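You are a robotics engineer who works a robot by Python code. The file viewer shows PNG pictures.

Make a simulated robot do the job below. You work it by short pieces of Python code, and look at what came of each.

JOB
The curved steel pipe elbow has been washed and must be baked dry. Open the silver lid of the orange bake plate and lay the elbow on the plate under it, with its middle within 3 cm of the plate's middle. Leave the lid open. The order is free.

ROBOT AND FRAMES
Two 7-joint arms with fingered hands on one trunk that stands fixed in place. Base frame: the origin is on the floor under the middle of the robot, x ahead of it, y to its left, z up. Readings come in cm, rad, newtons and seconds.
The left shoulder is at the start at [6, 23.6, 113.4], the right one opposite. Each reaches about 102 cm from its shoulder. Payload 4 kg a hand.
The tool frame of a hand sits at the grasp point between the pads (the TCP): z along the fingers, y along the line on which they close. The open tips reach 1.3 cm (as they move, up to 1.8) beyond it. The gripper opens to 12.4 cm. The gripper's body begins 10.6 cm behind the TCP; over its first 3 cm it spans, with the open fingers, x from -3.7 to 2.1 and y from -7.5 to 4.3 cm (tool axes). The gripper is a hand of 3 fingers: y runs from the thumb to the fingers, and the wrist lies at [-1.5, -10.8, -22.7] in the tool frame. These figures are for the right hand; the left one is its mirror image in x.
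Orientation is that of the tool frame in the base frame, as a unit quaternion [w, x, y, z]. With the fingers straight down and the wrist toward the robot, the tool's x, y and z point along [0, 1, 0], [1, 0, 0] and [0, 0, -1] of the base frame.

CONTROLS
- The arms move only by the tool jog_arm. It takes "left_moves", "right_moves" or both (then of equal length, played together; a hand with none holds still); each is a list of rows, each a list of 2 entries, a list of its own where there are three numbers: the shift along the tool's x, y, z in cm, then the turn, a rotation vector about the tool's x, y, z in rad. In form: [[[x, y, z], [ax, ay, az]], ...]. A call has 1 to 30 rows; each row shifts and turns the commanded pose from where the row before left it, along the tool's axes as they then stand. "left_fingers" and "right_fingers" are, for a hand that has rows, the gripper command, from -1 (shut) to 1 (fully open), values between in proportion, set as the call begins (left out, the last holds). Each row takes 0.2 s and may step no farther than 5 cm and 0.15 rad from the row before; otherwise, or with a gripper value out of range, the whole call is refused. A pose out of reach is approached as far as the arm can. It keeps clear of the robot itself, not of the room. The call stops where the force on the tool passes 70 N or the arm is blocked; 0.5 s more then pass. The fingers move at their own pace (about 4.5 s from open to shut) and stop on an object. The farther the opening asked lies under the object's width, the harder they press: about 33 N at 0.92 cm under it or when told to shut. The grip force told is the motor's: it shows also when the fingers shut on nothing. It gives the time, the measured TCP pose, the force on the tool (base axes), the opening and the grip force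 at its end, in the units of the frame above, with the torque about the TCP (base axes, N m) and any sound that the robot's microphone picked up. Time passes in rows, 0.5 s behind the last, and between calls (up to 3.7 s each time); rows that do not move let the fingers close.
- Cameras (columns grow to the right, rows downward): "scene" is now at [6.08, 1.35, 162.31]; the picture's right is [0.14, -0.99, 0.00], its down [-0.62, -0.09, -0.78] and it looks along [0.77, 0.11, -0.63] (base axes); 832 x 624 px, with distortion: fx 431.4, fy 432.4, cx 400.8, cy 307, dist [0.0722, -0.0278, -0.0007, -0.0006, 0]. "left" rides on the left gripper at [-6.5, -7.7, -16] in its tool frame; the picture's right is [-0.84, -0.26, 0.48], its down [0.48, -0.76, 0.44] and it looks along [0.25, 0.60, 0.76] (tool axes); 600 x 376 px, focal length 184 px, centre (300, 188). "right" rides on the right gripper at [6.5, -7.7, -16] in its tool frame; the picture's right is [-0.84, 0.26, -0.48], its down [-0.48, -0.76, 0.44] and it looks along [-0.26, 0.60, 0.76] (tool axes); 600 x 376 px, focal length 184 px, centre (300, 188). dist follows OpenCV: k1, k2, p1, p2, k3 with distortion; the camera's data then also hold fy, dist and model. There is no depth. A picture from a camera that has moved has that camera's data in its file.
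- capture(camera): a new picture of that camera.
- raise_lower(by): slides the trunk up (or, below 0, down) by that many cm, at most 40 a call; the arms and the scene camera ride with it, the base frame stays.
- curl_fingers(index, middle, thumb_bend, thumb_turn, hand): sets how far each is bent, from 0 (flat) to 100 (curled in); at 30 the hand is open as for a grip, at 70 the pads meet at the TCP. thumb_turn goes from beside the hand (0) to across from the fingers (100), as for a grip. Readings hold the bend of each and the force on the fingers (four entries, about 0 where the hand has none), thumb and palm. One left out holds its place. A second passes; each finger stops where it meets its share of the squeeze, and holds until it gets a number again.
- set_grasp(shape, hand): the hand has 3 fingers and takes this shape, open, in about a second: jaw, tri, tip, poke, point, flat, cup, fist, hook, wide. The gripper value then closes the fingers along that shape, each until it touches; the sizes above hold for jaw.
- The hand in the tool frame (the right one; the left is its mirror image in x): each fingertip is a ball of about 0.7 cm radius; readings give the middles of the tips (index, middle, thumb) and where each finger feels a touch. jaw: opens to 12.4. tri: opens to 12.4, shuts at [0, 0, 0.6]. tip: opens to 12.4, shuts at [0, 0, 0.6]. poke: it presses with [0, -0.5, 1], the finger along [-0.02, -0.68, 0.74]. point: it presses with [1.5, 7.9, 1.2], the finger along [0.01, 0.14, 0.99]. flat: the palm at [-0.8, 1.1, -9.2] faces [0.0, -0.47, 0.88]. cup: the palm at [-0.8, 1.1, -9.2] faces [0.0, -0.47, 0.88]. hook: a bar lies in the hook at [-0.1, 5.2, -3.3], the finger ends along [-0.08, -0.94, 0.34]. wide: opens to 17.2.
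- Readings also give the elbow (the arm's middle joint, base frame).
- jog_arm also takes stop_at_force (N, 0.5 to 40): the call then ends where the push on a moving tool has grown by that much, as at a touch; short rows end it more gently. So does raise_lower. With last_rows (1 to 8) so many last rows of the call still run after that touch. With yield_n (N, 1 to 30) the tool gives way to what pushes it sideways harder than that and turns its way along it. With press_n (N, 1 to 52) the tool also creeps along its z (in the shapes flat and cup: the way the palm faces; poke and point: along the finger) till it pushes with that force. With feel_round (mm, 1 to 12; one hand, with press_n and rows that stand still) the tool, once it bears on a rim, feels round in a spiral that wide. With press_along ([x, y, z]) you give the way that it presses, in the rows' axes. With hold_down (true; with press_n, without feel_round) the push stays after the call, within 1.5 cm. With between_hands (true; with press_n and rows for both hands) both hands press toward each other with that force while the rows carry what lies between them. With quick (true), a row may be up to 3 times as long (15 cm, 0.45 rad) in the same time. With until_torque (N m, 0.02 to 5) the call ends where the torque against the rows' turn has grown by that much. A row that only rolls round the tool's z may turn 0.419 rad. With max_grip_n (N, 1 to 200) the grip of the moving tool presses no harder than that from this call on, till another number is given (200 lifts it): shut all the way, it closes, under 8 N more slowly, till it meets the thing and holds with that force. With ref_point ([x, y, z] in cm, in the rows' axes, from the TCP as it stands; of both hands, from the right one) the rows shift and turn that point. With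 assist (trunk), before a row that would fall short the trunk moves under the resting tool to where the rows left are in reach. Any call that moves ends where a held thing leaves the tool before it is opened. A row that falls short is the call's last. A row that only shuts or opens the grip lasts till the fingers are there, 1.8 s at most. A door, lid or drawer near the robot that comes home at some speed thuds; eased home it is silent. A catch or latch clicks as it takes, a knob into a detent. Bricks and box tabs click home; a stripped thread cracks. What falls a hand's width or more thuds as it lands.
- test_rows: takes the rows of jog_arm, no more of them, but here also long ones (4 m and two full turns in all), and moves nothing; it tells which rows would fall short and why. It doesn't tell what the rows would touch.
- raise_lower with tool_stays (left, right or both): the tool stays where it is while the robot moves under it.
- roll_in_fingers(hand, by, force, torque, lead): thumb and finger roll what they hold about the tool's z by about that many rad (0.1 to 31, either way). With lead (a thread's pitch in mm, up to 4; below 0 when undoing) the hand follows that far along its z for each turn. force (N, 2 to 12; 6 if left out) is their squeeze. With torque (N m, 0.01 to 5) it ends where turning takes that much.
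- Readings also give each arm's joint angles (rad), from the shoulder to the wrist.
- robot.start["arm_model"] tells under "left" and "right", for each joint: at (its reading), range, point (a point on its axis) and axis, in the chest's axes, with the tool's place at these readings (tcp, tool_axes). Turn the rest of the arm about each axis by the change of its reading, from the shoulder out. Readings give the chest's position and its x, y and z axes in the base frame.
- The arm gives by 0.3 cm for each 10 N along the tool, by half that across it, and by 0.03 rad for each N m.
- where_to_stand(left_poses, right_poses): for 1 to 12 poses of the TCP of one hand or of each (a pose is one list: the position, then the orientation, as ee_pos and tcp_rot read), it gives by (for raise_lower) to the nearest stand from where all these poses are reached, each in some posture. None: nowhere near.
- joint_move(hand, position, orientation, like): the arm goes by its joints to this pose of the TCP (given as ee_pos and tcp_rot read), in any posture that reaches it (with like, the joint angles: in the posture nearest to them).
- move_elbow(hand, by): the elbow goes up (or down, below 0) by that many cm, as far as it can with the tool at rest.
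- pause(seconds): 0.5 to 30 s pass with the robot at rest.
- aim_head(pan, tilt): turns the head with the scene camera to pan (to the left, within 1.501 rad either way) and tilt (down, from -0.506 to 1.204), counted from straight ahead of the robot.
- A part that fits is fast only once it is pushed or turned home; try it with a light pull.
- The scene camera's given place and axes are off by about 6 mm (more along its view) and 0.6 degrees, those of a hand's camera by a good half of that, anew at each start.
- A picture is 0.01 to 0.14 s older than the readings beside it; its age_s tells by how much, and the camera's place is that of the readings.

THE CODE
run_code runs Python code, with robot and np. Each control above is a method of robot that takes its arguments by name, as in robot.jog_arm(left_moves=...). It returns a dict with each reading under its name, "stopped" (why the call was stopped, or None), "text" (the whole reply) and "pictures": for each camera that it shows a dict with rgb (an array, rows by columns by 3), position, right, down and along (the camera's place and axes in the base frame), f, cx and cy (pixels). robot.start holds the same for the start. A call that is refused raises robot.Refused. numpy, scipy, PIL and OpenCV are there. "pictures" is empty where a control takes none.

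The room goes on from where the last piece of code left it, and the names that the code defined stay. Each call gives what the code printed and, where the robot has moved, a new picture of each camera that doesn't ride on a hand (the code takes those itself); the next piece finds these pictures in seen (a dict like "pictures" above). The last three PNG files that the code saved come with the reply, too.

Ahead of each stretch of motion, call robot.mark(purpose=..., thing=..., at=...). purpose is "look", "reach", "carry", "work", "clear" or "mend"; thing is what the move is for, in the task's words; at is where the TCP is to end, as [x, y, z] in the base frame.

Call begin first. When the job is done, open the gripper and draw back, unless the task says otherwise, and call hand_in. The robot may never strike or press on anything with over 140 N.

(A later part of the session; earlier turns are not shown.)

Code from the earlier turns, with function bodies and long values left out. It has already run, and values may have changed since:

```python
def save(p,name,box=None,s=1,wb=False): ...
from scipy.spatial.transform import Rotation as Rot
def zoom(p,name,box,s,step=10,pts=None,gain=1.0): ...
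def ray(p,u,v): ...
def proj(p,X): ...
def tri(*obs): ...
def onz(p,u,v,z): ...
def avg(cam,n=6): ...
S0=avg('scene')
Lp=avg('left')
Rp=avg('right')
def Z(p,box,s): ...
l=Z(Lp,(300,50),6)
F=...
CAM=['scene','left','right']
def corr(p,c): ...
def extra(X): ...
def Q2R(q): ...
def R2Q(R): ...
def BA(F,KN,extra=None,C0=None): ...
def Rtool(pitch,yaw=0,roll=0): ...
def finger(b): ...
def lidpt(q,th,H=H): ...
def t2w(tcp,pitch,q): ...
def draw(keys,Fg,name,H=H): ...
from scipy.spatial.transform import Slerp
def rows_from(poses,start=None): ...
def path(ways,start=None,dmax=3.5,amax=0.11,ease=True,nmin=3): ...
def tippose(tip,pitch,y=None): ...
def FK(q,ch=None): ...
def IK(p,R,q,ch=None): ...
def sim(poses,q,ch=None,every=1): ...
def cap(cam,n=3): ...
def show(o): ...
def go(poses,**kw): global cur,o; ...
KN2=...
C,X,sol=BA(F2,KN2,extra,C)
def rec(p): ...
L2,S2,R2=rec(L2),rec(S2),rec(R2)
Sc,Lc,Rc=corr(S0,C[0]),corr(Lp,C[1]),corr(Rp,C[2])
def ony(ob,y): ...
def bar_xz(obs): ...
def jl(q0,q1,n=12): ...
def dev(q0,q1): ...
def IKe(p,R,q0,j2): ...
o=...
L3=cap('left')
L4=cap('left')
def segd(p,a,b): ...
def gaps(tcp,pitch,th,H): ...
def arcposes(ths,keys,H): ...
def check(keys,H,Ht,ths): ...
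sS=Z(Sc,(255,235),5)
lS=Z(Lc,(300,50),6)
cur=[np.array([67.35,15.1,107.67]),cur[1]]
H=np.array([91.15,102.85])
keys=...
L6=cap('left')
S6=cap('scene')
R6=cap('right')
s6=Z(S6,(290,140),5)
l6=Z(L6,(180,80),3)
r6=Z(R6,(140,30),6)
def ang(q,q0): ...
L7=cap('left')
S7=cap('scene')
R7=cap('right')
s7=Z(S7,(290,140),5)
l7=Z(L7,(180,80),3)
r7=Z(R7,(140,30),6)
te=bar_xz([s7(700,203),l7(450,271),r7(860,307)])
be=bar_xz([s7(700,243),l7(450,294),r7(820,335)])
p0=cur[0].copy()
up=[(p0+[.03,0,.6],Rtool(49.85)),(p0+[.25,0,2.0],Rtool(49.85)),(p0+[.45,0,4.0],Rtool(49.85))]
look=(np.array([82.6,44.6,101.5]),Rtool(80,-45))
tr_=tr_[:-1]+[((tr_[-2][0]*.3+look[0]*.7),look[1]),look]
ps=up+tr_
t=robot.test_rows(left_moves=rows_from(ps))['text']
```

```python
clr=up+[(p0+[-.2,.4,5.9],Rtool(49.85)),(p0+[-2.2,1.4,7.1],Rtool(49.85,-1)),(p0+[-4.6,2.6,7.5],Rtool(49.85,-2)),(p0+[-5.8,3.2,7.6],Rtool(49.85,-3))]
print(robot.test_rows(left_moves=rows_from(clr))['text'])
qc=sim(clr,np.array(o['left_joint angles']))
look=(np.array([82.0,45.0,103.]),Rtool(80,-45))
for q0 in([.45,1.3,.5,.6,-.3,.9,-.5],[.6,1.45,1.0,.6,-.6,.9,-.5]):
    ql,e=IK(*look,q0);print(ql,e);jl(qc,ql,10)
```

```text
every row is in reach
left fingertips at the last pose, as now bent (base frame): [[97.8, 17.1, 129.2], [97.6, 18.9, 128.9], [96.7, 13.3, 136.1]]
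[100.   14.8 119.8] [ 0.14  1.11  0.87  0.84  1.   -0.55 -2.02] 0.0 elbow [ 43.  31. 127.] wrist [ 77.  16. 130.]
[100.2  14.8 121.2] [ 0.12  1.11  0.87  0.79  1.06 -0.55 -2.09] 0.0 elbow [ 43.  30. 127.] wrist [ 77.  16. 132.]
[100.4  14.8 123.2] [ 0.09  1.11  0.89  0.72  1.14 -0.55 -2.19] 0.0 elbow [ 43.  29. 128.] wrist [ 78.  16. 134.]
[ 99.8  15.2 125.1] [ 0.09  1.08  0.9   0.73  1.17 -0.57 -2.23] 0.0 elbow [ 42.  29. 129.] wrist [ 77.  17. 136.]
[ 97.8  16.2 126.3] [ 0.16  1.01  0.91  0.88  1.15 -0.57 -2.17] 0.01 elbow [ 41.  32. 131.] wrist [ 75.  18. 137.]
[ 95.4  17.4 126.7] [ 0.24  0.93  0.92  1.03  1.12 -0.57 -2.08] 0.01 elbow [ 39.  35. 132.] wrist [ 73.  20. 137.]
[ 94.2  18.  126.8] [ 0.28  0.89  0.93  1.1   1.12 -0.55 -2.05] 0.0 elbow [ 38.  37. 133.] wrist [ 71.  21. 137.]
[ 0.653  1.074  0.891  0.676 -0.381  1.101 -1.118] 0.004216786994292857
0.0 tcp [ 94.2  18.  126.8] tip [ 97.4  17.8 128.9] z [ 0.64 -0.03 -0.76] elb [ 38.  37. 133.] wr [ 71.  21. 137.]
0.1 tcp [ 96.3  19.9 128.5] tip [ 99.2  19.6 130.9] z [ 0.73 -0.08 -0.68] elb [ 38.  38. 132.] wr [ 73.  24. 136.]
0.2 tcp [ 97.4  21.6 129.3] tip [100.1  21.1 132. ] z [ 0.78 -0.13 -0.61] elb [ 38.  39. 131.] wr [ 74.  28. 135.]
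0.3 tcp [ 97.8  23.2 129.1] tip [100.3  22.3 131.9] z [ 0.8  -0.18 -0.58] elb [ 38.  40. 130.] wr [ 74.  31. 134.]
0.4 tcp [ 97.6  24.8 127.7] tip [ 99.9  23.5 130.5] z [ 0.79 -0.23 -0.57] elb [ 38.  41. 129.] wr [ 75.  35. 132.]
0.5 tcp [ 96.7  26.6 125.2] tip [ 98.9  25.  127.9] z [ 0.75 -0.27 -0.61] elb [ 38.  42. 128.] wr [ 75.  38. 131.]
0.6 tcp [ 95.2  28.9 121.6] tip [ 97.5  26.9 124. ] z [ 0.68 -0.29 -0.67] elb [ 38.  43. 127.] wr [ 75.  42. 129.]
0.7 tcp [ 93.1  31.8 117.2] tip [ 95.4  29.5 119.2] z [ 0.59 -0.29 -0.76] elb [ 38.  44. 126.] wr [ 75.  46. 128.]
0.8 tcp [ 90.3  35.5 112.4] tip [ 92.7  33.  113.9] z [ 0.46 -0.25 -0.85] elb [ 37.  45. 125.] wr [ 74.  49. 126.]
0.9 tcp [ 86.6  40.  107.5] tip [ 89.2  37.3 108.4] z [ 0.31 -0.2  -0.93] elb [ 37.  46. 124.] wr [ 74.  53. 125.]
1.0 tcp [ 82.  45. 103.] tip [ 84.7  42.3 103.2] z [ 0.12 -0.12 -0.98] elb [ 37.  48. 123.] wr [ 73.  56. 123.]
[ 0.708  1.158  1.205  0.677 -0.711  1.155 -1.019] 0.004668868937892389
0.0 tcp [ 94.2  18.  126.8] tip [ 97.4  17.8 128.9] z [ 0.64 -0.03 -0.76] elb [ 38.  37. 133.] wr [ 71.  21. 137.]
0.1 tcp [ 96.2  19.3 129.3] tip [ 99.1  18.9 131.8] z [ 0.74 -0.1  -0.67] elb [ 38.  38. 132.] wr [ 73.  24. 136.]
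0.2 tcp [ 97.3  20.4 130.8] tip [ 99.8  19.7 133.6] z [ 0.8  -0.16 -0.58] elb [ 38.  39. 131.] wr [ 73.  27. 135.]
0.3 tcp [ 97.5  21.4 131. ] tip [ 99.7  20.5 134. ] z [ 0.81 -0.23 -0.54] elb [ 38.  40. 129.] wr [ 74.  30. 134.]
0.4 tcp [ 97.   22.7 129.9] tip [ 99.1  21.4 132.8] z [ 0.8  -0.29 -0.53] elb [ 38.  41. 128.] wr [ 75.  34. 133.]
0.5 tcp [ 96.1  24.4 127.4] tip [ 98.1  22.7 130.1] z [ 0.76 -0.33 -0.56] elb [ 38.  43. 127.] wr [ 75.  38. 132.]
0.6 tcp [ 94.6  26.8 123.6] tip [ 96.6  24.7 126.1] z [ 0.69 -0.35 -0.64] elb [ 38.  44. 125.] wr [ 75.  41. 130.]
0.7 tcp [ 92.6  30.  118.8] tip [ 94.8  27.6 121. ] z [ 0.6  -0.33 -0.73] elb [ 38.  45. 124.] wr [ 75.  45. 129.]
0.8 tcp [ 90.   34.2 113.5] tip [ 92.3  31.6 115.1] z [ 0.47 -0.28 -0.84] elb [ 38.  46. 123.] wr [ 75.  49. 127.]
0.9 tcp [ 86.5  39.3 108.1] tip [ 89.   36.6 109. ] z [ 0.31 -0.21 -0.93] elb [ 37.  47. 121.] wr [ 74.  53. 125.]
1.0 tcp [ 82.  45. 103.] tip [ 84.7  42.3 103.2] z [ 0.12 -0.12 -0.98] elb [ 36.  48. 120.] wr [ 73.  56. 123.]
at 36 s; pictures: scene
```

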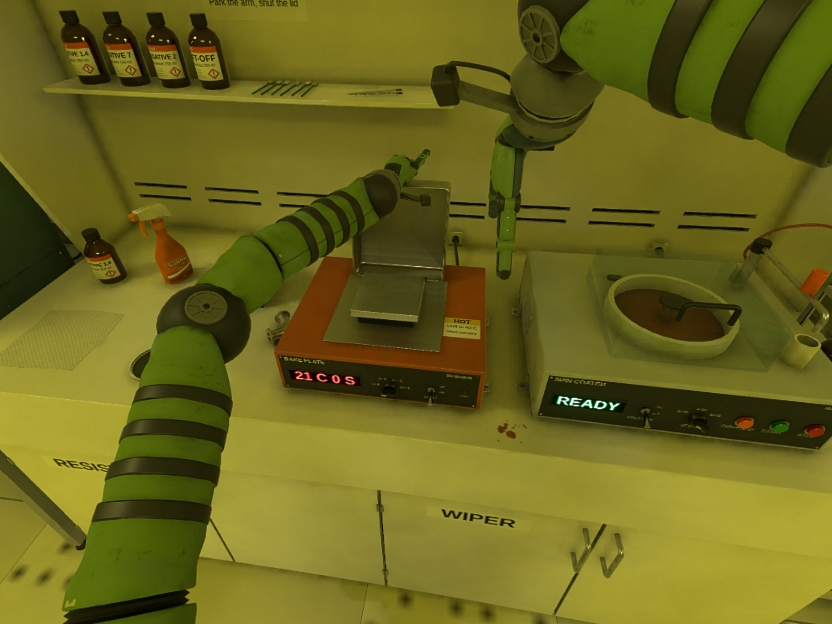

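```python
look=(np.array([82.0,45.2,102.5]),Rtool(80,-45))
tr_=path([(np.array([98.6,15.6,126.0]),Rtool(49,0)),(np.array([91,19.5,125.]),Rtool(45,0)),(np.array([86,29,118.]),Rtool(40,-4)),(np.array([84.5,38,112.5]),Rtool(46,-28)),(np.array([82.8,43.5,107.5]),Rtool(64,-40)),look],start=up[-1],dmax=3.3,ease=False)
tr_=tr_[:-1]+[((tr_[-2][0]*.3+look[0]*.7),Slerp([0,1],Rot.from_matrix([tr_[-2][1],look[1]]))(.7).as_matrix()),look]
ps=up+tr_
t=robot.test_rows(left_moves=rows_from(ps))['text'];print(len(ps),t)
ql=sim(ps,np.array(o['left_joint angles']))
for p,R in ps[3:]: print('tip',(p+R@[0,3.8,.5]).round(1),'thumb',(p+R@[-4.8,8,-5.4]).round(1),'cam',(p+R@[-6.5,-7.7,-16]).round(1))
```

```text
22 every row is in reach
left fingertips at the last pose, as now bent (base frame): [[84.4, 41.7, 102.7], [85.4, 43.3, 102.6], [83.6, 37.0, 109.2]]
[100.   14.8 119.8] [ 0.14  1.11  0.87  0.84  1.   -0.55 -2.02] 0.0 elbow [ 43.  31. 127.] wrist [ 77.  16. 130.]
[100.2  14.8 121.2] [ 0.12  1.11  0.87  0.79  1.06 -0.55 -2.09] 0.0 elbow [ 43.  30. 127.] wrist [ 77.  16. 132.]
[100.4  14.8 123.2] [ 0.09  1.11  0.89  0.72  1.14 -0.55 -2.19] 0.0 elbow [ 43.  29. 128.] wrist [ 78.  16. 134.]
[ 98.7  15.5 126. ] [ 0.12  1.04  0.89  0.83  1.12 -0.57 -2.14] 0.01 elbow [ 42.  31. 130.] wrist [ 76.  17. 136.]
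[ 96.   16.7 125.8] [ 0.22  0.94  0.89  1.05  0.98 -0.59 -1.92] 0.0 elbow [ 39.  35. 132.] wrist [ 73.  18. 135.]
[ 92.8  18.2 125.4] [ 0.32  0.86  0.92  1.26  0.82 -0.62 -1.72] 0.0 elbow [ 37.  38. 134.] wrist [ 69.  20. 134.]
[ 90.5  20.  124.8] [ 0.42  0.81  0.95  1.4   0.71 -0.63 -1.59] 0.0 elbow [ 35.  41. 134.] wrist [ 67.  22. 133.]
[ 88.9  22.2 123.4] [ 0.52  0.79  0.99  1.5   0.57 -0.64 -1.47] 0.0 elbow [ 33.  44. 134.] wrist [ 65.  24. 131.]
[ 87.6  24.7 121.4] [ 0.63  0.8   1.05  1.59  0.42 -0.63 -1.37] 0.0 elbow [ 32.  46. 133.] wrist [ 63.  27. 128.]
[ 86.5  27.3 119.3] [ 0.74  0.83  1.09  1.65  0.29 -0.6  -1.3 ] 0.0 elbow [ 31.  49. 131.] wrist [ 62.  30. 126.]
[ 85.8  29.6 117.6] [ 0.83  0.85  1.13  1.67  0.19 -0.54 -1.26] 0.0 elbow [ 30.  51. 130.] wrist [ 62.  33. 124.]
[ 85.4  32.  116.2] [ 0.91  0.89  1.18  1.64  0.11 -0.38 -1.25] 0.0 elbow [ 28.  53. 128.] wrist [ 62.  38. 123.]
[ 85.1  34.3 114.8] [ 0.98  0.94  1.22  1.55  0.04 -0.14 -1.25] 0.0 elbow [ 27.  55. 126.] wrist [ 63.  43. 122.]
[ 84.8  36.5 113.5] [ 1.    0.99  1.24  1.43 -0.    0.11 -1.27] 0.0 elbow [ 27.  56. 124.] wrist [ 64.  48. 122.]
[ 84.4  38.5 112.2] [ 1.    1.    1.22  1.33 -0.02  0.3  -1.29] 0.0 elbow [ 28.  56. 123.] wrist [ 65.  51. 121.]
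[ 83.9  40.3 110.8] [ 0.97  0.99  1.16  1.23 -0.04  0.46 -1.28] 0.0 elbow [ 28.  55. 124.] wrist [ 66.  54. 122.]
[ 83.4  42.  109.4] [ 0.91  0.98  1.08  1.11 -0.07  0.63 -1.25] 0.01 elbow [ 30.  54. 124.] wrist [ 67.  56. 122.]
[ 82.9  43.2 107.9] [ 0.84  0.98  0.99  0.98 -0.11  0.78 -1.22] 0.0 elbow [ 31.  52. 125.] wrist [ 68.  57. 123.]
[ 82.5  44.1 106.3] [ 0.77  1.    0.92  0.87 -0.16  0.9  -1.2 ] 0.0 elbow [ 33.  51. 124.] wrist [ 70.  58. 123.]
[ 82.2  44.8 104.5] [ 0.7   1.02  0.85  0.77 -0.21  1.   -1.18] 0.0 elbow [ 35.  49. 124.] wrist [ 71.  57. 123.]
[ 82.1  45.1 103.1] [ 0.65  1.05  0.81  0.7  -0.25  1.06 -1.16] 0.0 elbow [ 36.  48. 123.] wrist [ 72.  57. 123.]
[ 82.   45.2 102.5] [ 0.63  1.06  0.79  0.67 -0.27  1.09 -1.16] 0.0 elbow [ 37.  47. 123.] wrist [ 73.  57. 123.]
tip [101.9  15.5 128.1] thumb [101.2  10.7 135.3] cam [ 82.4   9.  133. ]
tip [ 99.2  16.7 128. ] thumb [ 98.3  11.9 135.2] cam [ 79.5  10.2 132.5]
tip [ 95.9  18.2 127.7] thumb [ 94.8  13.4 134.9] cam [ 76.1  11.7 131.6]
tip [ 93.6  20.  127.2] thumb [ 92.3  15.2 134.3] cam [ 73.7  13.5 130.6]
tip [ 91.9  22.2 125.8] thumb [ 90.4  17.4 132.9] cam [ 71.9  15.8 128.7]
tip [ 90.4  24.6 123.9] thumb [ 88.7  19.9 131. ] cam [ 70.3  18.6 126.2]
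tip [ 89.4  27.1 121.9] thumb [ 87.3  22.4 128.9] cam [ 69.   21.6 123.8]
tip [ 88.7  29.4 120.2] thumb [ 86.5  24.8 127.2] cam [ 68.2  24.6 122. ]
tip [ 88.2  31.5 118.7] thumb [ 85.7  27.1 125.8] cam [ 67.4  28.5 120.8]
tip [ 87.9  33.5 117.3] thumb [ 85.   29.4 124.4] cam [ 66.9  33.1 119.9]
tip [ 87.5  35.3 115.9] thumb [ 84.4  31.5 123.1] cam [ 66.8  37.5 119.2]
tip [ 87.1  36.9 114.4] thumb [ 83.9  33.2 121.6] cam [ 66.7  40.8 118.5]
tip [ 86.6  38.5 112.8] thumb [ 83.6  34.6 120. ] cam [ 66.8  43.4 118.3]
tip [ 86.1  39.9 111.1] thumb [ 83.5  35.8 118.3] cam [ 67.2  45.7 118.5]
tip [ 85.7  41.  109.2] thumb [ 83.4  36.6 116.4] cam [ 67.8  47.2 118.6]
tip [ 85.3  41.6 107.2] thumb [ 83.4  36.9 114.3] cam [ 68.4  48.  118.3]
tip [ 85.   42.2 105. ] thumb [ 83.4  37.1 111.9] cam [ 69.2  48.3 117.7]
tip [ 84.8  42.4 103.4] thumb [ 83.5  36.9 110. ] cam [ 69.8  48.  117.2]
tip [ 84.7  42.5 102.7] thumb [ 83.5  36.9 109.2] cam [ 70.1  47.9 116.9]
at 36 s; pictures: scene
```

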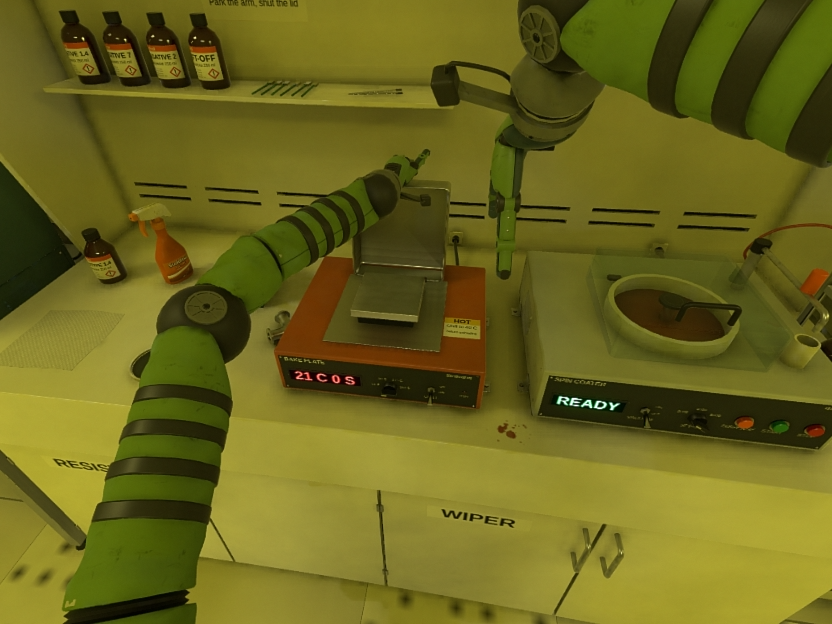

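```python
robot.mark(purpose='clear',thing='silver lid of the bake plate',at=[float(x) for x in up[-1][0]])
go(up,stop_at_force=10)
if o['stopped'] is None:
    robot.mark(purpose='reach',thing='steel pipe elbow',at=[float(x) for x in look[0]])
    go(tr_)
    if o['stopped'] is None:
        L8=cap('left')
        o=robot.set_grasp(shape='jaw',hand='left');show(o)
        L9=cap('left');S9=cap('scene');R9=cap('right')
        zoom(L8,'a.png',(240,160,420,310),6,10,gain=1.5)
        zoom(L9,'b.png',(0,0,600,376),2,20,gain=1.5)
        zoom(S9,'c.png',(200,160,500,400),4,10,gain=1.5)
```

```text
stopped: None
time: 38.7
left_ee_pos: [100.46, 15.03, 123.0]
left_tcp_rot: [0.244, 0.664, 0.664, 0.242]
left_wrist_force: [-0.9, 0.6, 0.4]
left_ft_torque: [0.04, 0.04, 0.01]
left_finger_gap: 6.78
left_grip_force: 0.1
left_shape: fingers
left_bend: [51.0, 50.0, 100.0, 0.0]
left_finger forces: [0.1, 0.0, 0.0, 0.0, 0.1, 0.1]
left_fingertips: [[-0.85, 3.72, 0.28], [0.91, 3.83, 0.47], [-4.84, 8.03, -5.36]]
left_joint angles: [0.094, 1.105, 0.88, 0.74, 1.131, -0.55, -2.175]
left_elbow: [42.71, 29.07, 127.69]
left joints allow a turn about the tool's z of: [0.175, -0.698]
trunk travel left (down, up): [-49.7, 9.3]
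chest position: [0.28, -0.06, 113.44]
aim [100.42  14.81 123.24] rot err [-0.003 -0.001 -0.001]
stopped: None
time: 43.8
left_ee_pos: [81.98, 45.32, 102.46]
left_tcp_rot: [0.081, 0.92, 0.383, 0.034]
left_wrist_force: [-0.6, 0.4, 0.0]
left_ft_torque: [-0.05, 0.01, 0.04]
left_finger_gap: 6.78
left_grip_force: 0.1
left_shape: fingers
left_bend: [51.0, 50.0, 100.0, 0.0]
left_finger forces: [0.0, 0.0, 0.0, 0.0, 0.0, 0.1]
left_fingertips: [[-0.68, 3.75, 0.46], [0.91, 3.83, 0.47], [-4.84, 8.03, -5.36]]
left_joint angles: [0.63, 1.03, 0.735, 0.705, -0.211, 1.066, -1.175]
left_elbow: [36.11, 47.33, 123.76]
left joints allow a turn about the tool's z of: [0.175, -2.618]
trunk travel left (down, up): [-49.7, 9.3]
chest position: [0.29, 0.19, 113.29]
aim [ 82.   45.2 102.5] rot err [-0.001 -0.001  0.004]
stopped: None
time: 44.7
left_ee_pos: [81.97, 45.35, 102.45]
left_tcp_rot: [0.081, 0.92, 0.383, 0.034]
left_wrist_force: [0.0, 0.3, 0.3]
left_ft_torque: [0.05, -0.03, -0.01]
left_finger_gap: 10.89
left_grip_force: 0.0
left_shape: jaw
left_bend: [30.0, 30.0, 39.0, 95.0]
left_finger forces: [0.0, 0.0, 0.0, 0.0, 0.0, 0.0]
left_fingertips: [[-0.77, 6.82, 0.4], [0.97, 6.93, 0.56], [-0.58, -6.37, 0.38]]
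left_joint angles: [0.63, 1.03, 0.735, 0.705, -0.211, 1.066, -1.175]
left_elbow: [36.11, 47.33, 123.76]
trunk travel left (down, up): [-49.7, 9.3]
chest position: [0.28, 0.2, 113.29]
at 45 s; pictures: scene, a.png, b.png, c.png
```

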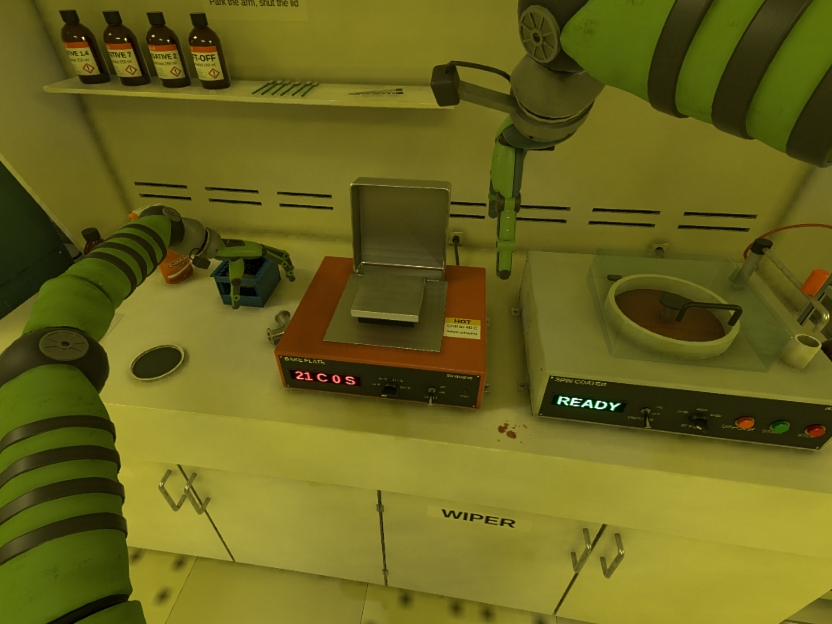

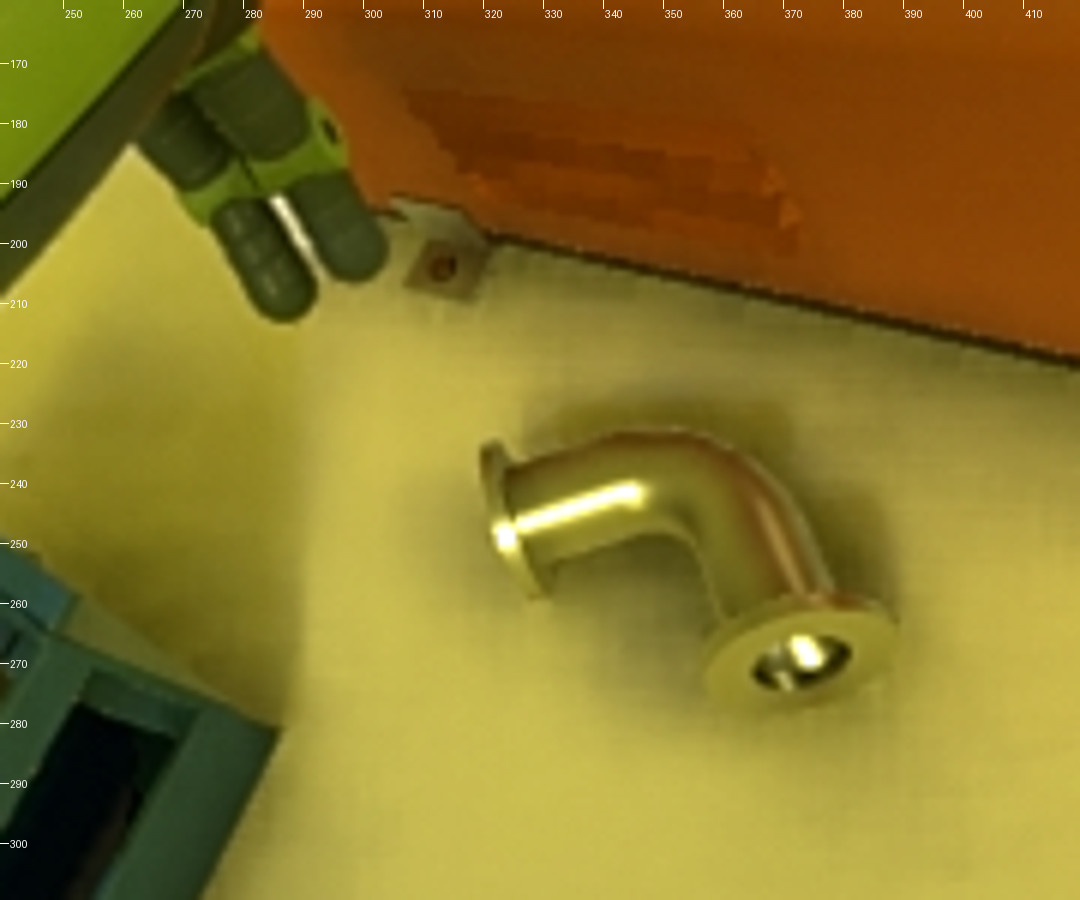

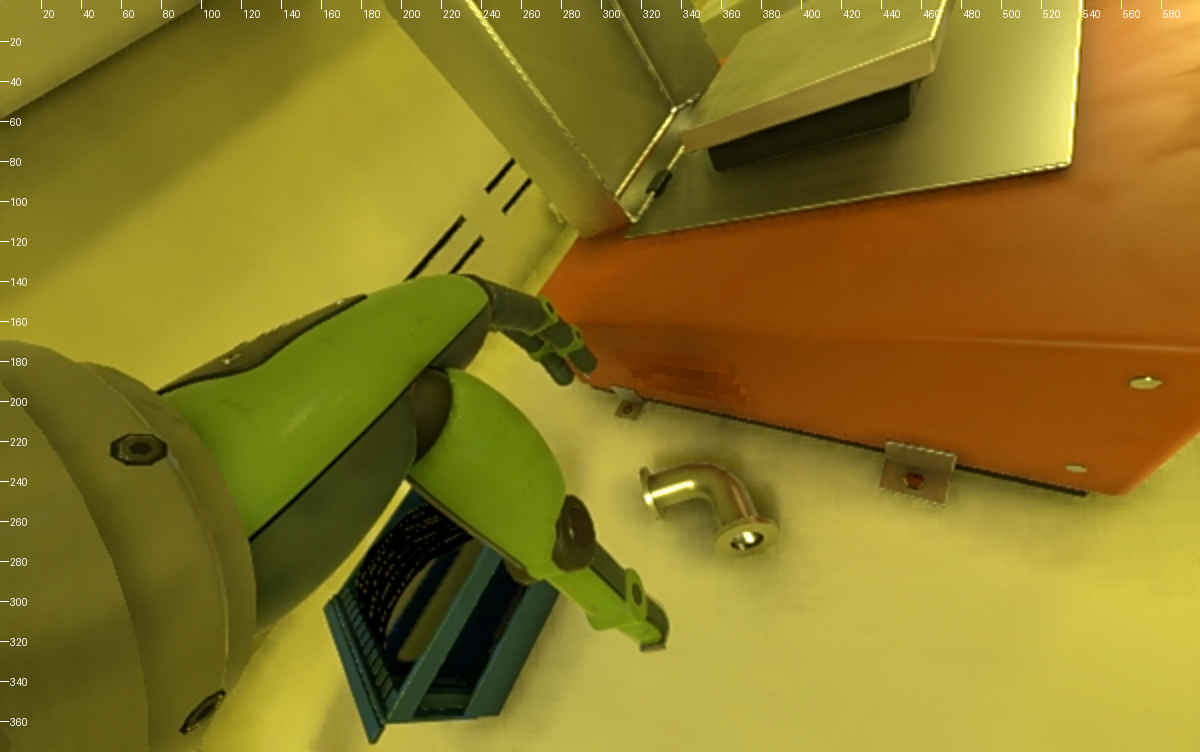

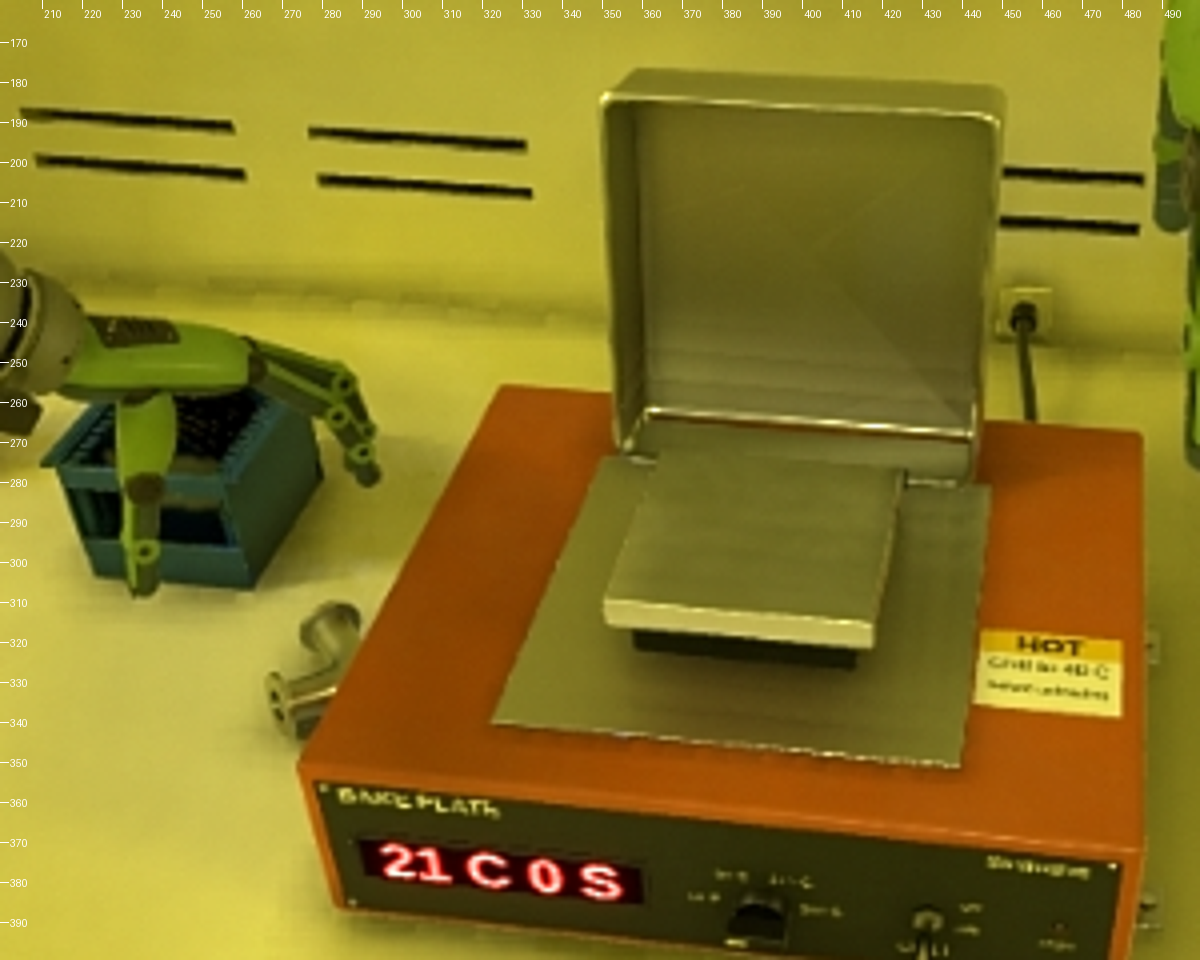

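```python
l8=Z(L8,(240,160),6);l9=Z(L9,(0,0),2);s9=Z(S9,(200,160),4)
A,e=tri(l8(801,662),(Sc,268.7,335.9),(Lc,322.7,189.6),(Rc,117.3,128));print('A',A,e)
B,e=tri(l8(513,520),(Sc,282.2,316.3),(Lc,316.5,176),(Rc,137.3,115.6));print('B',B,e)
print('rack corner',tri(l8(280,730),(Sc,263,307),(Rc,126.5,97.5)))
print('plFL',tri(l9(1072,163),sS(340,527),lS(441,739)),'botFL',tri(l9(1125,494),sS(145,760),lS(364,963)))
print('plate FL',tri(l9(936,39),s9(604,599),r7(236,708)),'BL',tri(l9(679,130),s9(659,451)))
for z in(91.4,91.8):
    print(z,'centre line',[onz(*l8(*q),z)[:2] for q in[(530,516),(600,494),(650,482),(705,496),(745,540),(775,600)]])
    print('  outer',[onz(*l8(*q),z)[:2] for q in[(510,468),(590,441),(660,428),(735,448),(795,510),(835,590)]])
    print('  inner',[onz(*l8(*q),z)[:2] for q in[(552,566),(610,546),(655,533),(682,542),(700,570),(720,612)]])
    print('  flanges',[onz(*l8(*q),z)[:2] for q in[(490,440),(540,602),(703,685),(898,632)]])
```

```text
A [77.5  44.31 92.34] [0.26, 0.1, 0.29, 0.24]
B [85.07 44.14 92.16] [0.36, 0.14, 0.49, 0.15]
rack corner (array([89.75, 51.32, 90.79]), [0.43, 0.07, 0.5])
plFL (array([ 67.51,  26.97, 102.42]), [0.13, 0.12, 0.07]) botFL (array([63.64, 35.68, 91.51]), [0.08, 0.08, 0.12])
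plate FL (array([ 72.58,  22.04, 106.82]), [0.33, 0.17, 0.19]) BL (array([ 86.09,  22.07, 106.94]), [0.05, 0.05])
91.4 centre line [array([84.76, 43.63]), array([83.23, 42.45]), array([82.15, 41.73]), array([80.75, 41.59]), array([79.51, 42.22]), array([78.44, 43.22])]
  outer [array([85.91, 42.68]), array([84.09, 41.26]), array([82.47, 40.35]), array([80.51, 40.24]), array([78.72, 41.18]), array([77.37, 42.53])]
  inner [array([83.63, 44.54]), array([82.44, 43.54]), array([81.53, 42.84]), array([80.84, 42.8 ]), array([80.2 , 43.24]), array([79.44, 43.93])]
  flanges [array([86.86, 42.17]), array([83.53, 45.43]), array([79.22, 45.49]), array([75.99, 42.86])]
91.8 centre line [array([84.52, 43.7 ]), array([83.02, 42.54]), array([81.95, 41.82]), array([80.57, 41.68]), array([79.35, 42.31]), array([78.3 , 43.29])]
  outer [array([85.65, 42.76]), array([83.86, 41.37]), array([82.26, 40.47]), array([80.34, 40.36]), array([78.57, 41.29]), array([77.25, 42.62])]
  inner [array([83.4 , 44.59]), array([82.24, 43.61]), array([81.34, 42.92]), array([80.66, 42.88]), array([80.04, 43.31]), array([79.29, 43.99])]
  flanges [array([86.59, 42.26]), array([83.31, 45.47]), array([79.07, 45.53]), array([75.89, 42.94])]
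at 45 s; pictures: none, as the robot has not moved
```

```python
l8r=Z(L8['raw'],(240,160),6);l9r=Z(L9['raw'],(0,0),2);l3r=Z(L3['raw'],(180,170),4);l2r=Z(L2['raw'],(200,90),5);l4r=Z(L4['raw'],(200,90),5);r7r=Z(R7['raw'],(140,30),6);s9r=Z(S9['raw'],(200,160),4)
F3={k:list(v) for k,v in F.items() if k not in('lidFL','lidFR','lidBR','sw')}
F3['htopL']+=[l2r(408,615),l3r(838,330),l4r(397,618)];F3['htopR']+=[l2r(625,487),l3r(1040,246),l4r(625,487)]
F3['hfootL'].append(l3r(873,417));F3['hfootR'].append(l3r(1104,330))
F3['plFL']+=[l3r(782,742),l9r(1072,163)];F3['boxBL'].append(l3r(621,391));F3['lidBL'].append(l3r(690,297))
F3['A']=[l8r(801,662),(S0,268.7,335.9),(Lp,322.7,189.6),(Rp,117.3,128)]
F3['B']=[l8r(513,520),(S0,282.2,316.3),(Lp,316.5,176),(Rp,137.3,115.6)]
F3['rack']=[l8r(280,730),(S0,263,307),(Rp,126.5,97.5),l3r(497,683)]
F3['rackL']=[l9r(498,715),l3r(379,723),s9r(96,577)]
F3['rackTL']=[l9r(372,744),l3r(307,617),s9r(39,467),(Rp,75.5,48.3)]
F3['pFL']=[l9r(936,39),s9r(604,599),r7r(236,708)];F3['pBL']=[l9r(679,130),s9r(659,451)]
F3['pFR']=[s9r(874,623),r7r(538,866)];F3['pBR']=[s9r(902,468),r7r(661,686)]
F3['plBL']=[l9r(624,237),s9r(601,456),l(244,463)]
def extra3(X):
    return extra(X)+[(X[a][2]-X[b][2])/.1 for a,b in[('A','B'),('rack','rackL'),('pFL','pBL'),('pFL','pFR'),('pFL','pBR'),('plFL','plBL'),('plFL','plBR')]]
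C3,X3,sol=BA(F3,KN2,extra3,C)
print(C3,sol.cost)
for k in X3: print(k,X3[k].round(2),[np.round(np.linalg.norm(proj(corr(p,C3[CAM.index(p['cam'])]),X3[k])-[u,v]),1).item() for p,u,v in F3[k]])
```

```text
Traceback (most recent call last):
  File "code8", line 15, in BA
    sol=least_squares(res,np.r_[np.zeros(18) if C0 is None else C0.ravel(),X0.ravel()],loss='soft_l1',x_scale='jac',max_nfev=40)
  File "code8", line 13, in res
    if extra: o+=extra(dict(zip(names,X)))
                 ~~~~~^^^^^^^^^^^^^^^^^^^^
  File "code34", line 16, in extra3
    return extra(X)+[(X[a][2]-X[b][2])/.1 for a,b in[('A','B'),('rack','rackL'),('pFL','pBL'),('pFL','pFR'),('pFL','pBR'),('plFL','plBL'),('plFL','plBR')]]
           ~~~~~^^^
  File "code4", line 26, in extra
    for a,b in [('boxFL','boxFR'),('boxFL','boxBL'),('boxFR','boxBR'),('plFL','plFR'),('botFL','botFR'),('lidFL','lidFR'),('labFR','labBR')]: o.append((X[a][2]-X[b][2])/0.25)
                                                                                                                                                        ~^^^
KeyError: 'lidFL'
at 45 s; pictures: none, as the robot has not moved
```

```python
def extra3(X):
    return [(X[a][2]-X[b][2])/.12 for a,b in[('boxFL','boxFR'),('boxFL','boxBL'),('boxFR','boxBR'),('plFL','plFR'),('botFL','botFR'),('labFR','labBR'),('A','B'),('rack','rackL'),('pFL','pBL'),('pFL','pFR'),('pFL','pBR'),('plFL','plBL'),('plFL','plBR')]]
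C3,X3,sol=BA(F3,KN2,extra3,C)
print(C3,sol.cost)
for k in X3: print(k,X3[k].round(2),[np.round(np.linalg.norm(proj(corr(p,C3[CAM.index(p['cam'])]),X3[k])-[u,v]),1).item() for p,u,v in F3[k]])
```

```text
[[ 0.462 -0.444  0.044  0.001 -0.016  0.001]
 [ 0.233 -0.167 -0.097 -0.003  0.009  0.006]
 [ 0.127 -0.252 -0.304 -0.    -0.003 -0.002]] 52.10218093497248
boxFL [ 63.7   35.82 101.68] [0.2, 0.6, 0.2]
boxFR [ 63.8   -5.78 101.72] [0.2, 0.4, 0.3]
boxBL [ 99.14  35.89 101.68] [0.3, 0.6, 0.1, 0.4]
boxBR [ 99.13  -5.74 101.71] [0.2, 0.1, 0.4]
botFL [63.64 35.66 90.94] [0.7, 0.1, 0.5]
botFR [63.72 -5.79 90.94] [0.2, 0.1, 0.6]
plFL [ 67.36  26.92 102.31] [0.2, 0.2, 0.3, 0.7, 0.2]
plFR [ 67.38   3.11 102.34] [0.2, 0.1, 0.0]
plBR [ 91.28   3.21 102.32] [0.1, 0.1]
lidBL [ 89.79  25.85 109.41] [0.2, 0.3, 0.2, 0.3]
hfootL [ 70.38  19.06 109.59] [0.3, 0.4, 0.2, 0.3]
hfootR [ 70.44  11.09 109.56] [0.2, 0.0, 0.3, 0.2]
htopL [ 70.59  18.63 112.82] [1.2, 1.0, 2.2, 0.3, 0.5, 0.8]
htopR [ 70.51  11.39 112.89] [0.9, 0.9, 0.9, 1.0, 0.5, 0.0]
labFR [ 72.29  -4.68 102.19] [0.1, 0.3, 0.4]
labBR [ 78.29  -4.63 102.2 ] [0.0, 0.1, 0.1]
plug [125.61   2.64  94.06] [0.2, 0.2, 0.5]
A [77.35 44.32 91.95] [0.1, 0.6, 0.5, 0.7]
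B [84.81 44.   91.93] [0.0, 0.3, 1.0, 0.4]
rack [89.58 51.35 90.34] [0.2, 0.1, 1.2, 0.3]
rackL [89.5  62.2  90.31] [0.2, 0.9, 0.2]
rackTL [89.99 63.69 98.82] [0.3, 1.1, 0.6, 0.7]
pFL [ 72.35  22.03 106.62] [0.6, 1.0, 0.6]
pBL [ 86.04  22.01 106.74] [0.4, 0.4]
pFR [ 72.72   8.15 106.61] [0.4, 0.5]
pBR [ 86.31   8.2  106.62] [0.3, 0.4]
plBL [ 91.06  27.02 102.36] [0.1, 0.1, 0.2]
at 45 s; pictures: none, as the robot has not moved
```

```python
Cold=C.copy();C=C3.copy()
L8n=rec(L8);l8=Z(L8n,(240,160),6)
cl=np.array([onz(*l8(*q),z) for q,z in[((530,516),91.95),((600,494),91.75),((650,482),91.6),((705,496),91.55),((745,540),91.65),((775,600),91.8)]]);print(cl)
print('outer',[onz(*l8(*q),91.65)[:2] for q in[(590,441),(660,428)]],'inner',[onz(*l8(*q),91.65)[:2] for q in[(610,546),(655,533),(682,542),(720,612)]])
Rg=Rtool(80,-53);G=np.array([82.65,42.42,92.35])
Rm=Rtool(80,-50)
ps=path([(np.array([82.35,43.6,99.]),Rm),(G+[-.05,.1,4.0],Rg),(G,Rg)],dmax=1.2,ease=False)
t=robot.test_rows(left_moves=rows_from(ps))['text'];print(len(ps),t)
if t.startswith('every row'):
    robot.mark(purpose='reach',thing='steel pipe elbow',at=[float(x) for x in G])
    go(ps,left_fingers=-0.16,stop_at_force=4)
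    L10=cap('left');S10=cap('scene');R10=cap('right')
    zoom(L10,'a.png',(230,150,410,320),6,10,gain=1.6)
    zoom(S10,'b.png',(235,270,325,360),11,10,gain=1.6)
    zoom(R10,'c.png',(85,70,165,150),12,10,gain=1.8)
```

```text
[[84.41 43.75 91.95]
 [83.02 42.56 91.75]
 [82.02 41.81 91.6 ]
 [80.65 41.66 91.55]
 [79.39 42.32 91.65]
 [78.29 43.33 91.8 ]]
outer [array([83.91, 41.36]), array([82.3 , 40.46])] inner [array([82.29, 43.61]), array([81.39, 42.92]), array([80.71, 42.88]), array([79.33, 44.  ])]
9 every row is in reach
left fingertips at the last pose, as now bent (base frame): [[86.0, 36.7, 93.0], [87.4, 37.7, 93.0], [78.5, 48.1, 90.9]]
stopped: None
time: 50.1
left_ee_pos: [82.5, 42.63, 92.2]
left_tcp_rot: [0.083, 0.944, 0.319, 0.024]
left_wrist_force: [-0.1, 0.1, 0.0]
left_ft_torque: [0.0, 0.0, -0.02]
left_finger_gap: 5.17
left_grip_force: 0.1
left_shape: jaw
left_bend: [53.0, 53.0, 53.0, 100.0]
left_finger forces: [0.1, 0.0, 0.0, 0.1, 0.1, 0.0]
left_fingertips: [[-0.8, 3.33, 0.41], [0.88, 3.22, 0.46], [0.02, -3.42, 0.73]]
left_joint angles: [0.609, 1.204, 0.733, 0.621, -0.215, 1.096, -1.351]
left_elbow: [38.68, 45.85, 117.57]
left joints allow a turn about the tool's z of: [0.0, -2.793]
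trunk travel left (down, up): [-49.7, 9.3]
chest position: [0.29, 0.19, 113.29]
aim [82.65 42.42 92.35] rot err [-0.003  0.007  0.005]
at 50 s; pictures: scene, a.png, b.png, c.png
```

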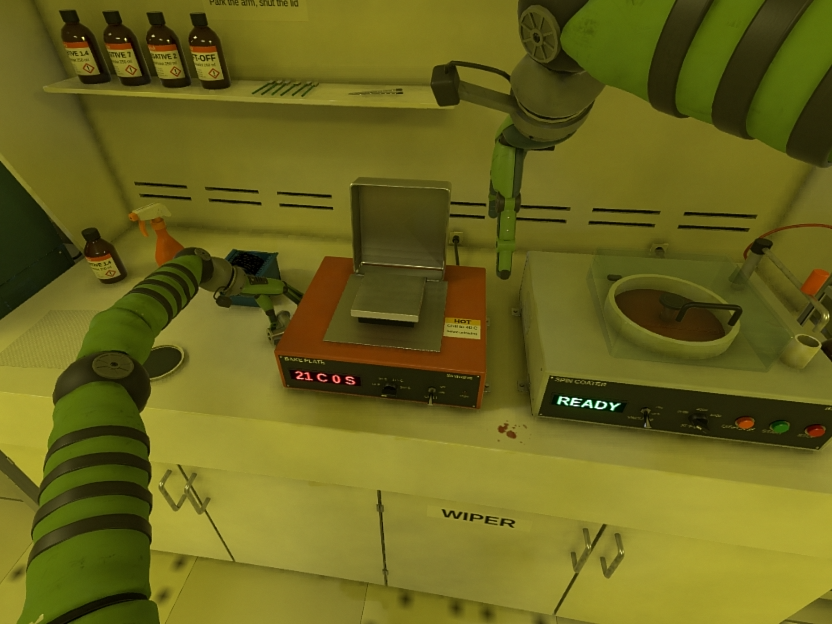

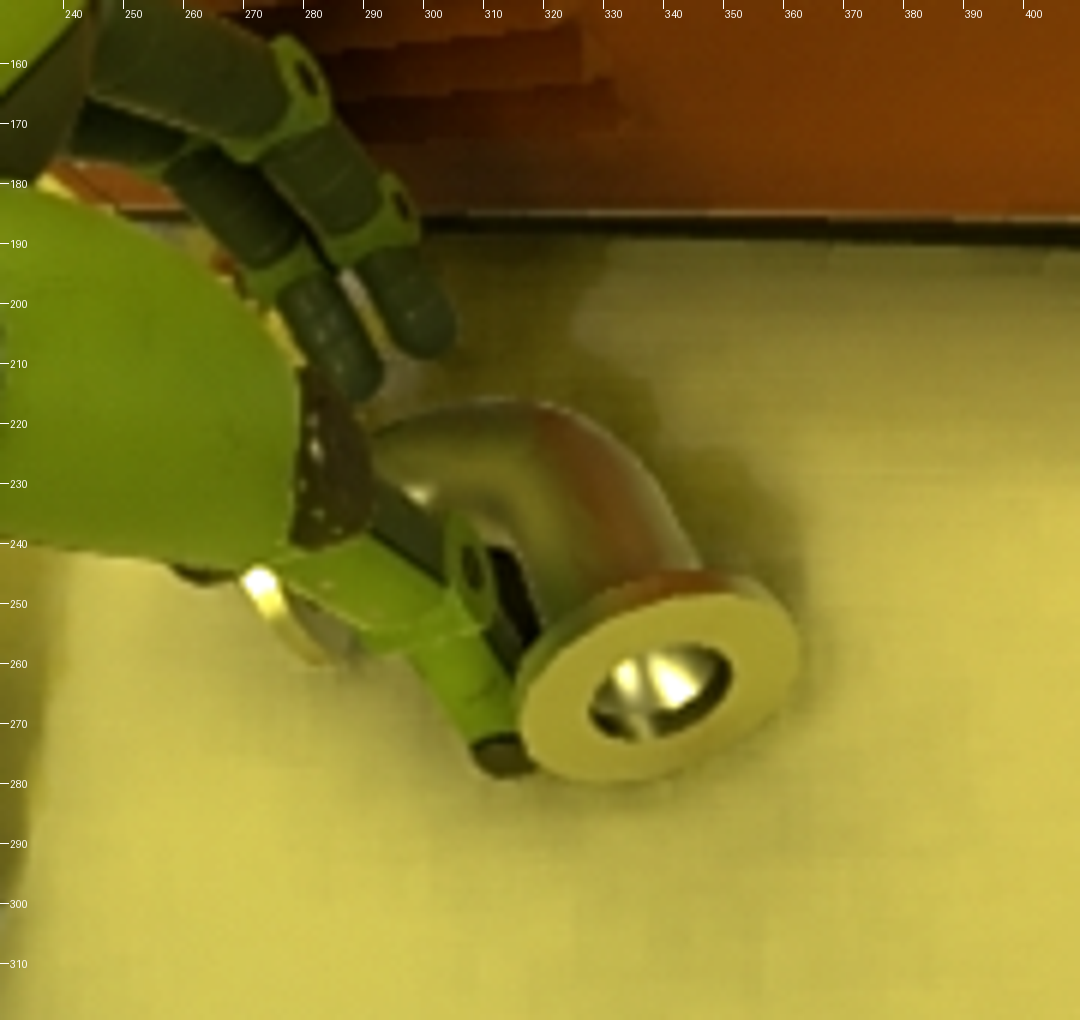

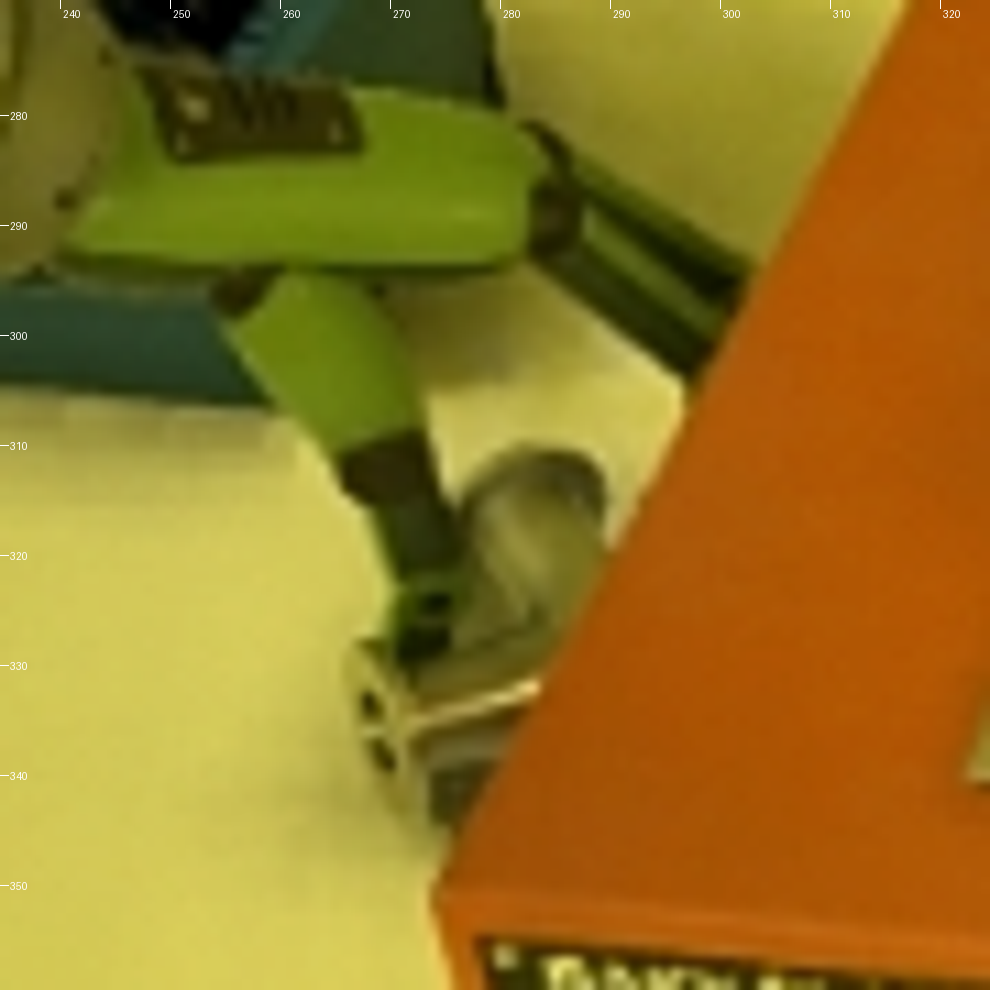

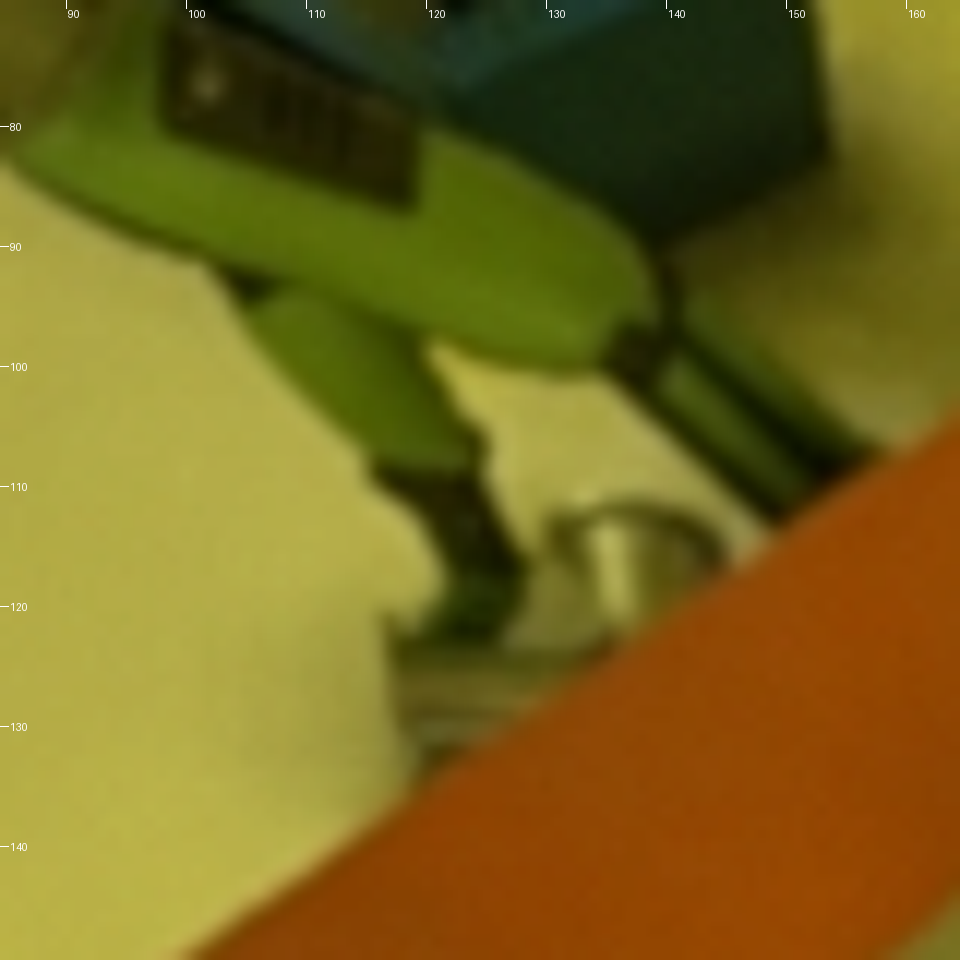

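```python
l10=Z(L10,(230,150),6);Sc,Lc,Rc=corr(S0,C[0]),corr(Lp,C[1]),corr(Rp,C[2])
p10=np.array(o['left_ee_pos']);R10t=Q2R(o['left_tcp_rot'])
print('A',tri(l8(801,662),l10(660,691)),tri(l10(660,691),(Sc,268.7,335.9),(Lc,322.7,189.6),l8(801,662),(Rc,117.3,128)))
print('B rim',tri(l8(540,602),l10(322,667)))
for t in o['left_fingertips']:print(p10+R10t@t)
cl3=[X3['A'],X3['B']]+list(cl)
print([(R10t.T@(q-p10)).round(2) for q in cl3])
zoom(L10,'a.png',(230,150,410,320),6,10,gain=1.6,pts=cl3+[p10+R10t@t for t in o['left_fingertips']])
```

```text
A (array([77.06, 44.49, 92.89]), [0.05, 0.05]) (array([77.4 , 44.35, 91.95]), [0.09, 0.13, 0.17, 0.06, 0.23])
B rim (array([83.2 , 45.57, 91.96]), [0.05, 0.05])
[83.896 39.481 92.375]
[85.171 40.578 92.294]
[80.542 45.216 90.893]
[array([-3.07, -4.45, -0.5 ]), array([2.67, 0.26, 0.3 ]), array([2.2 , 0.22, 0.28]), array([0.37, 0.29, 0.5 ]), array([-0.87,  0.25,  0.66]), array([-2.05, -0.46,  0.6 ]), array([-2.66, -1.71,  0.28]), array([-2.92, -3.13, -0.12])]
at 50 s; pictures: a.png
```

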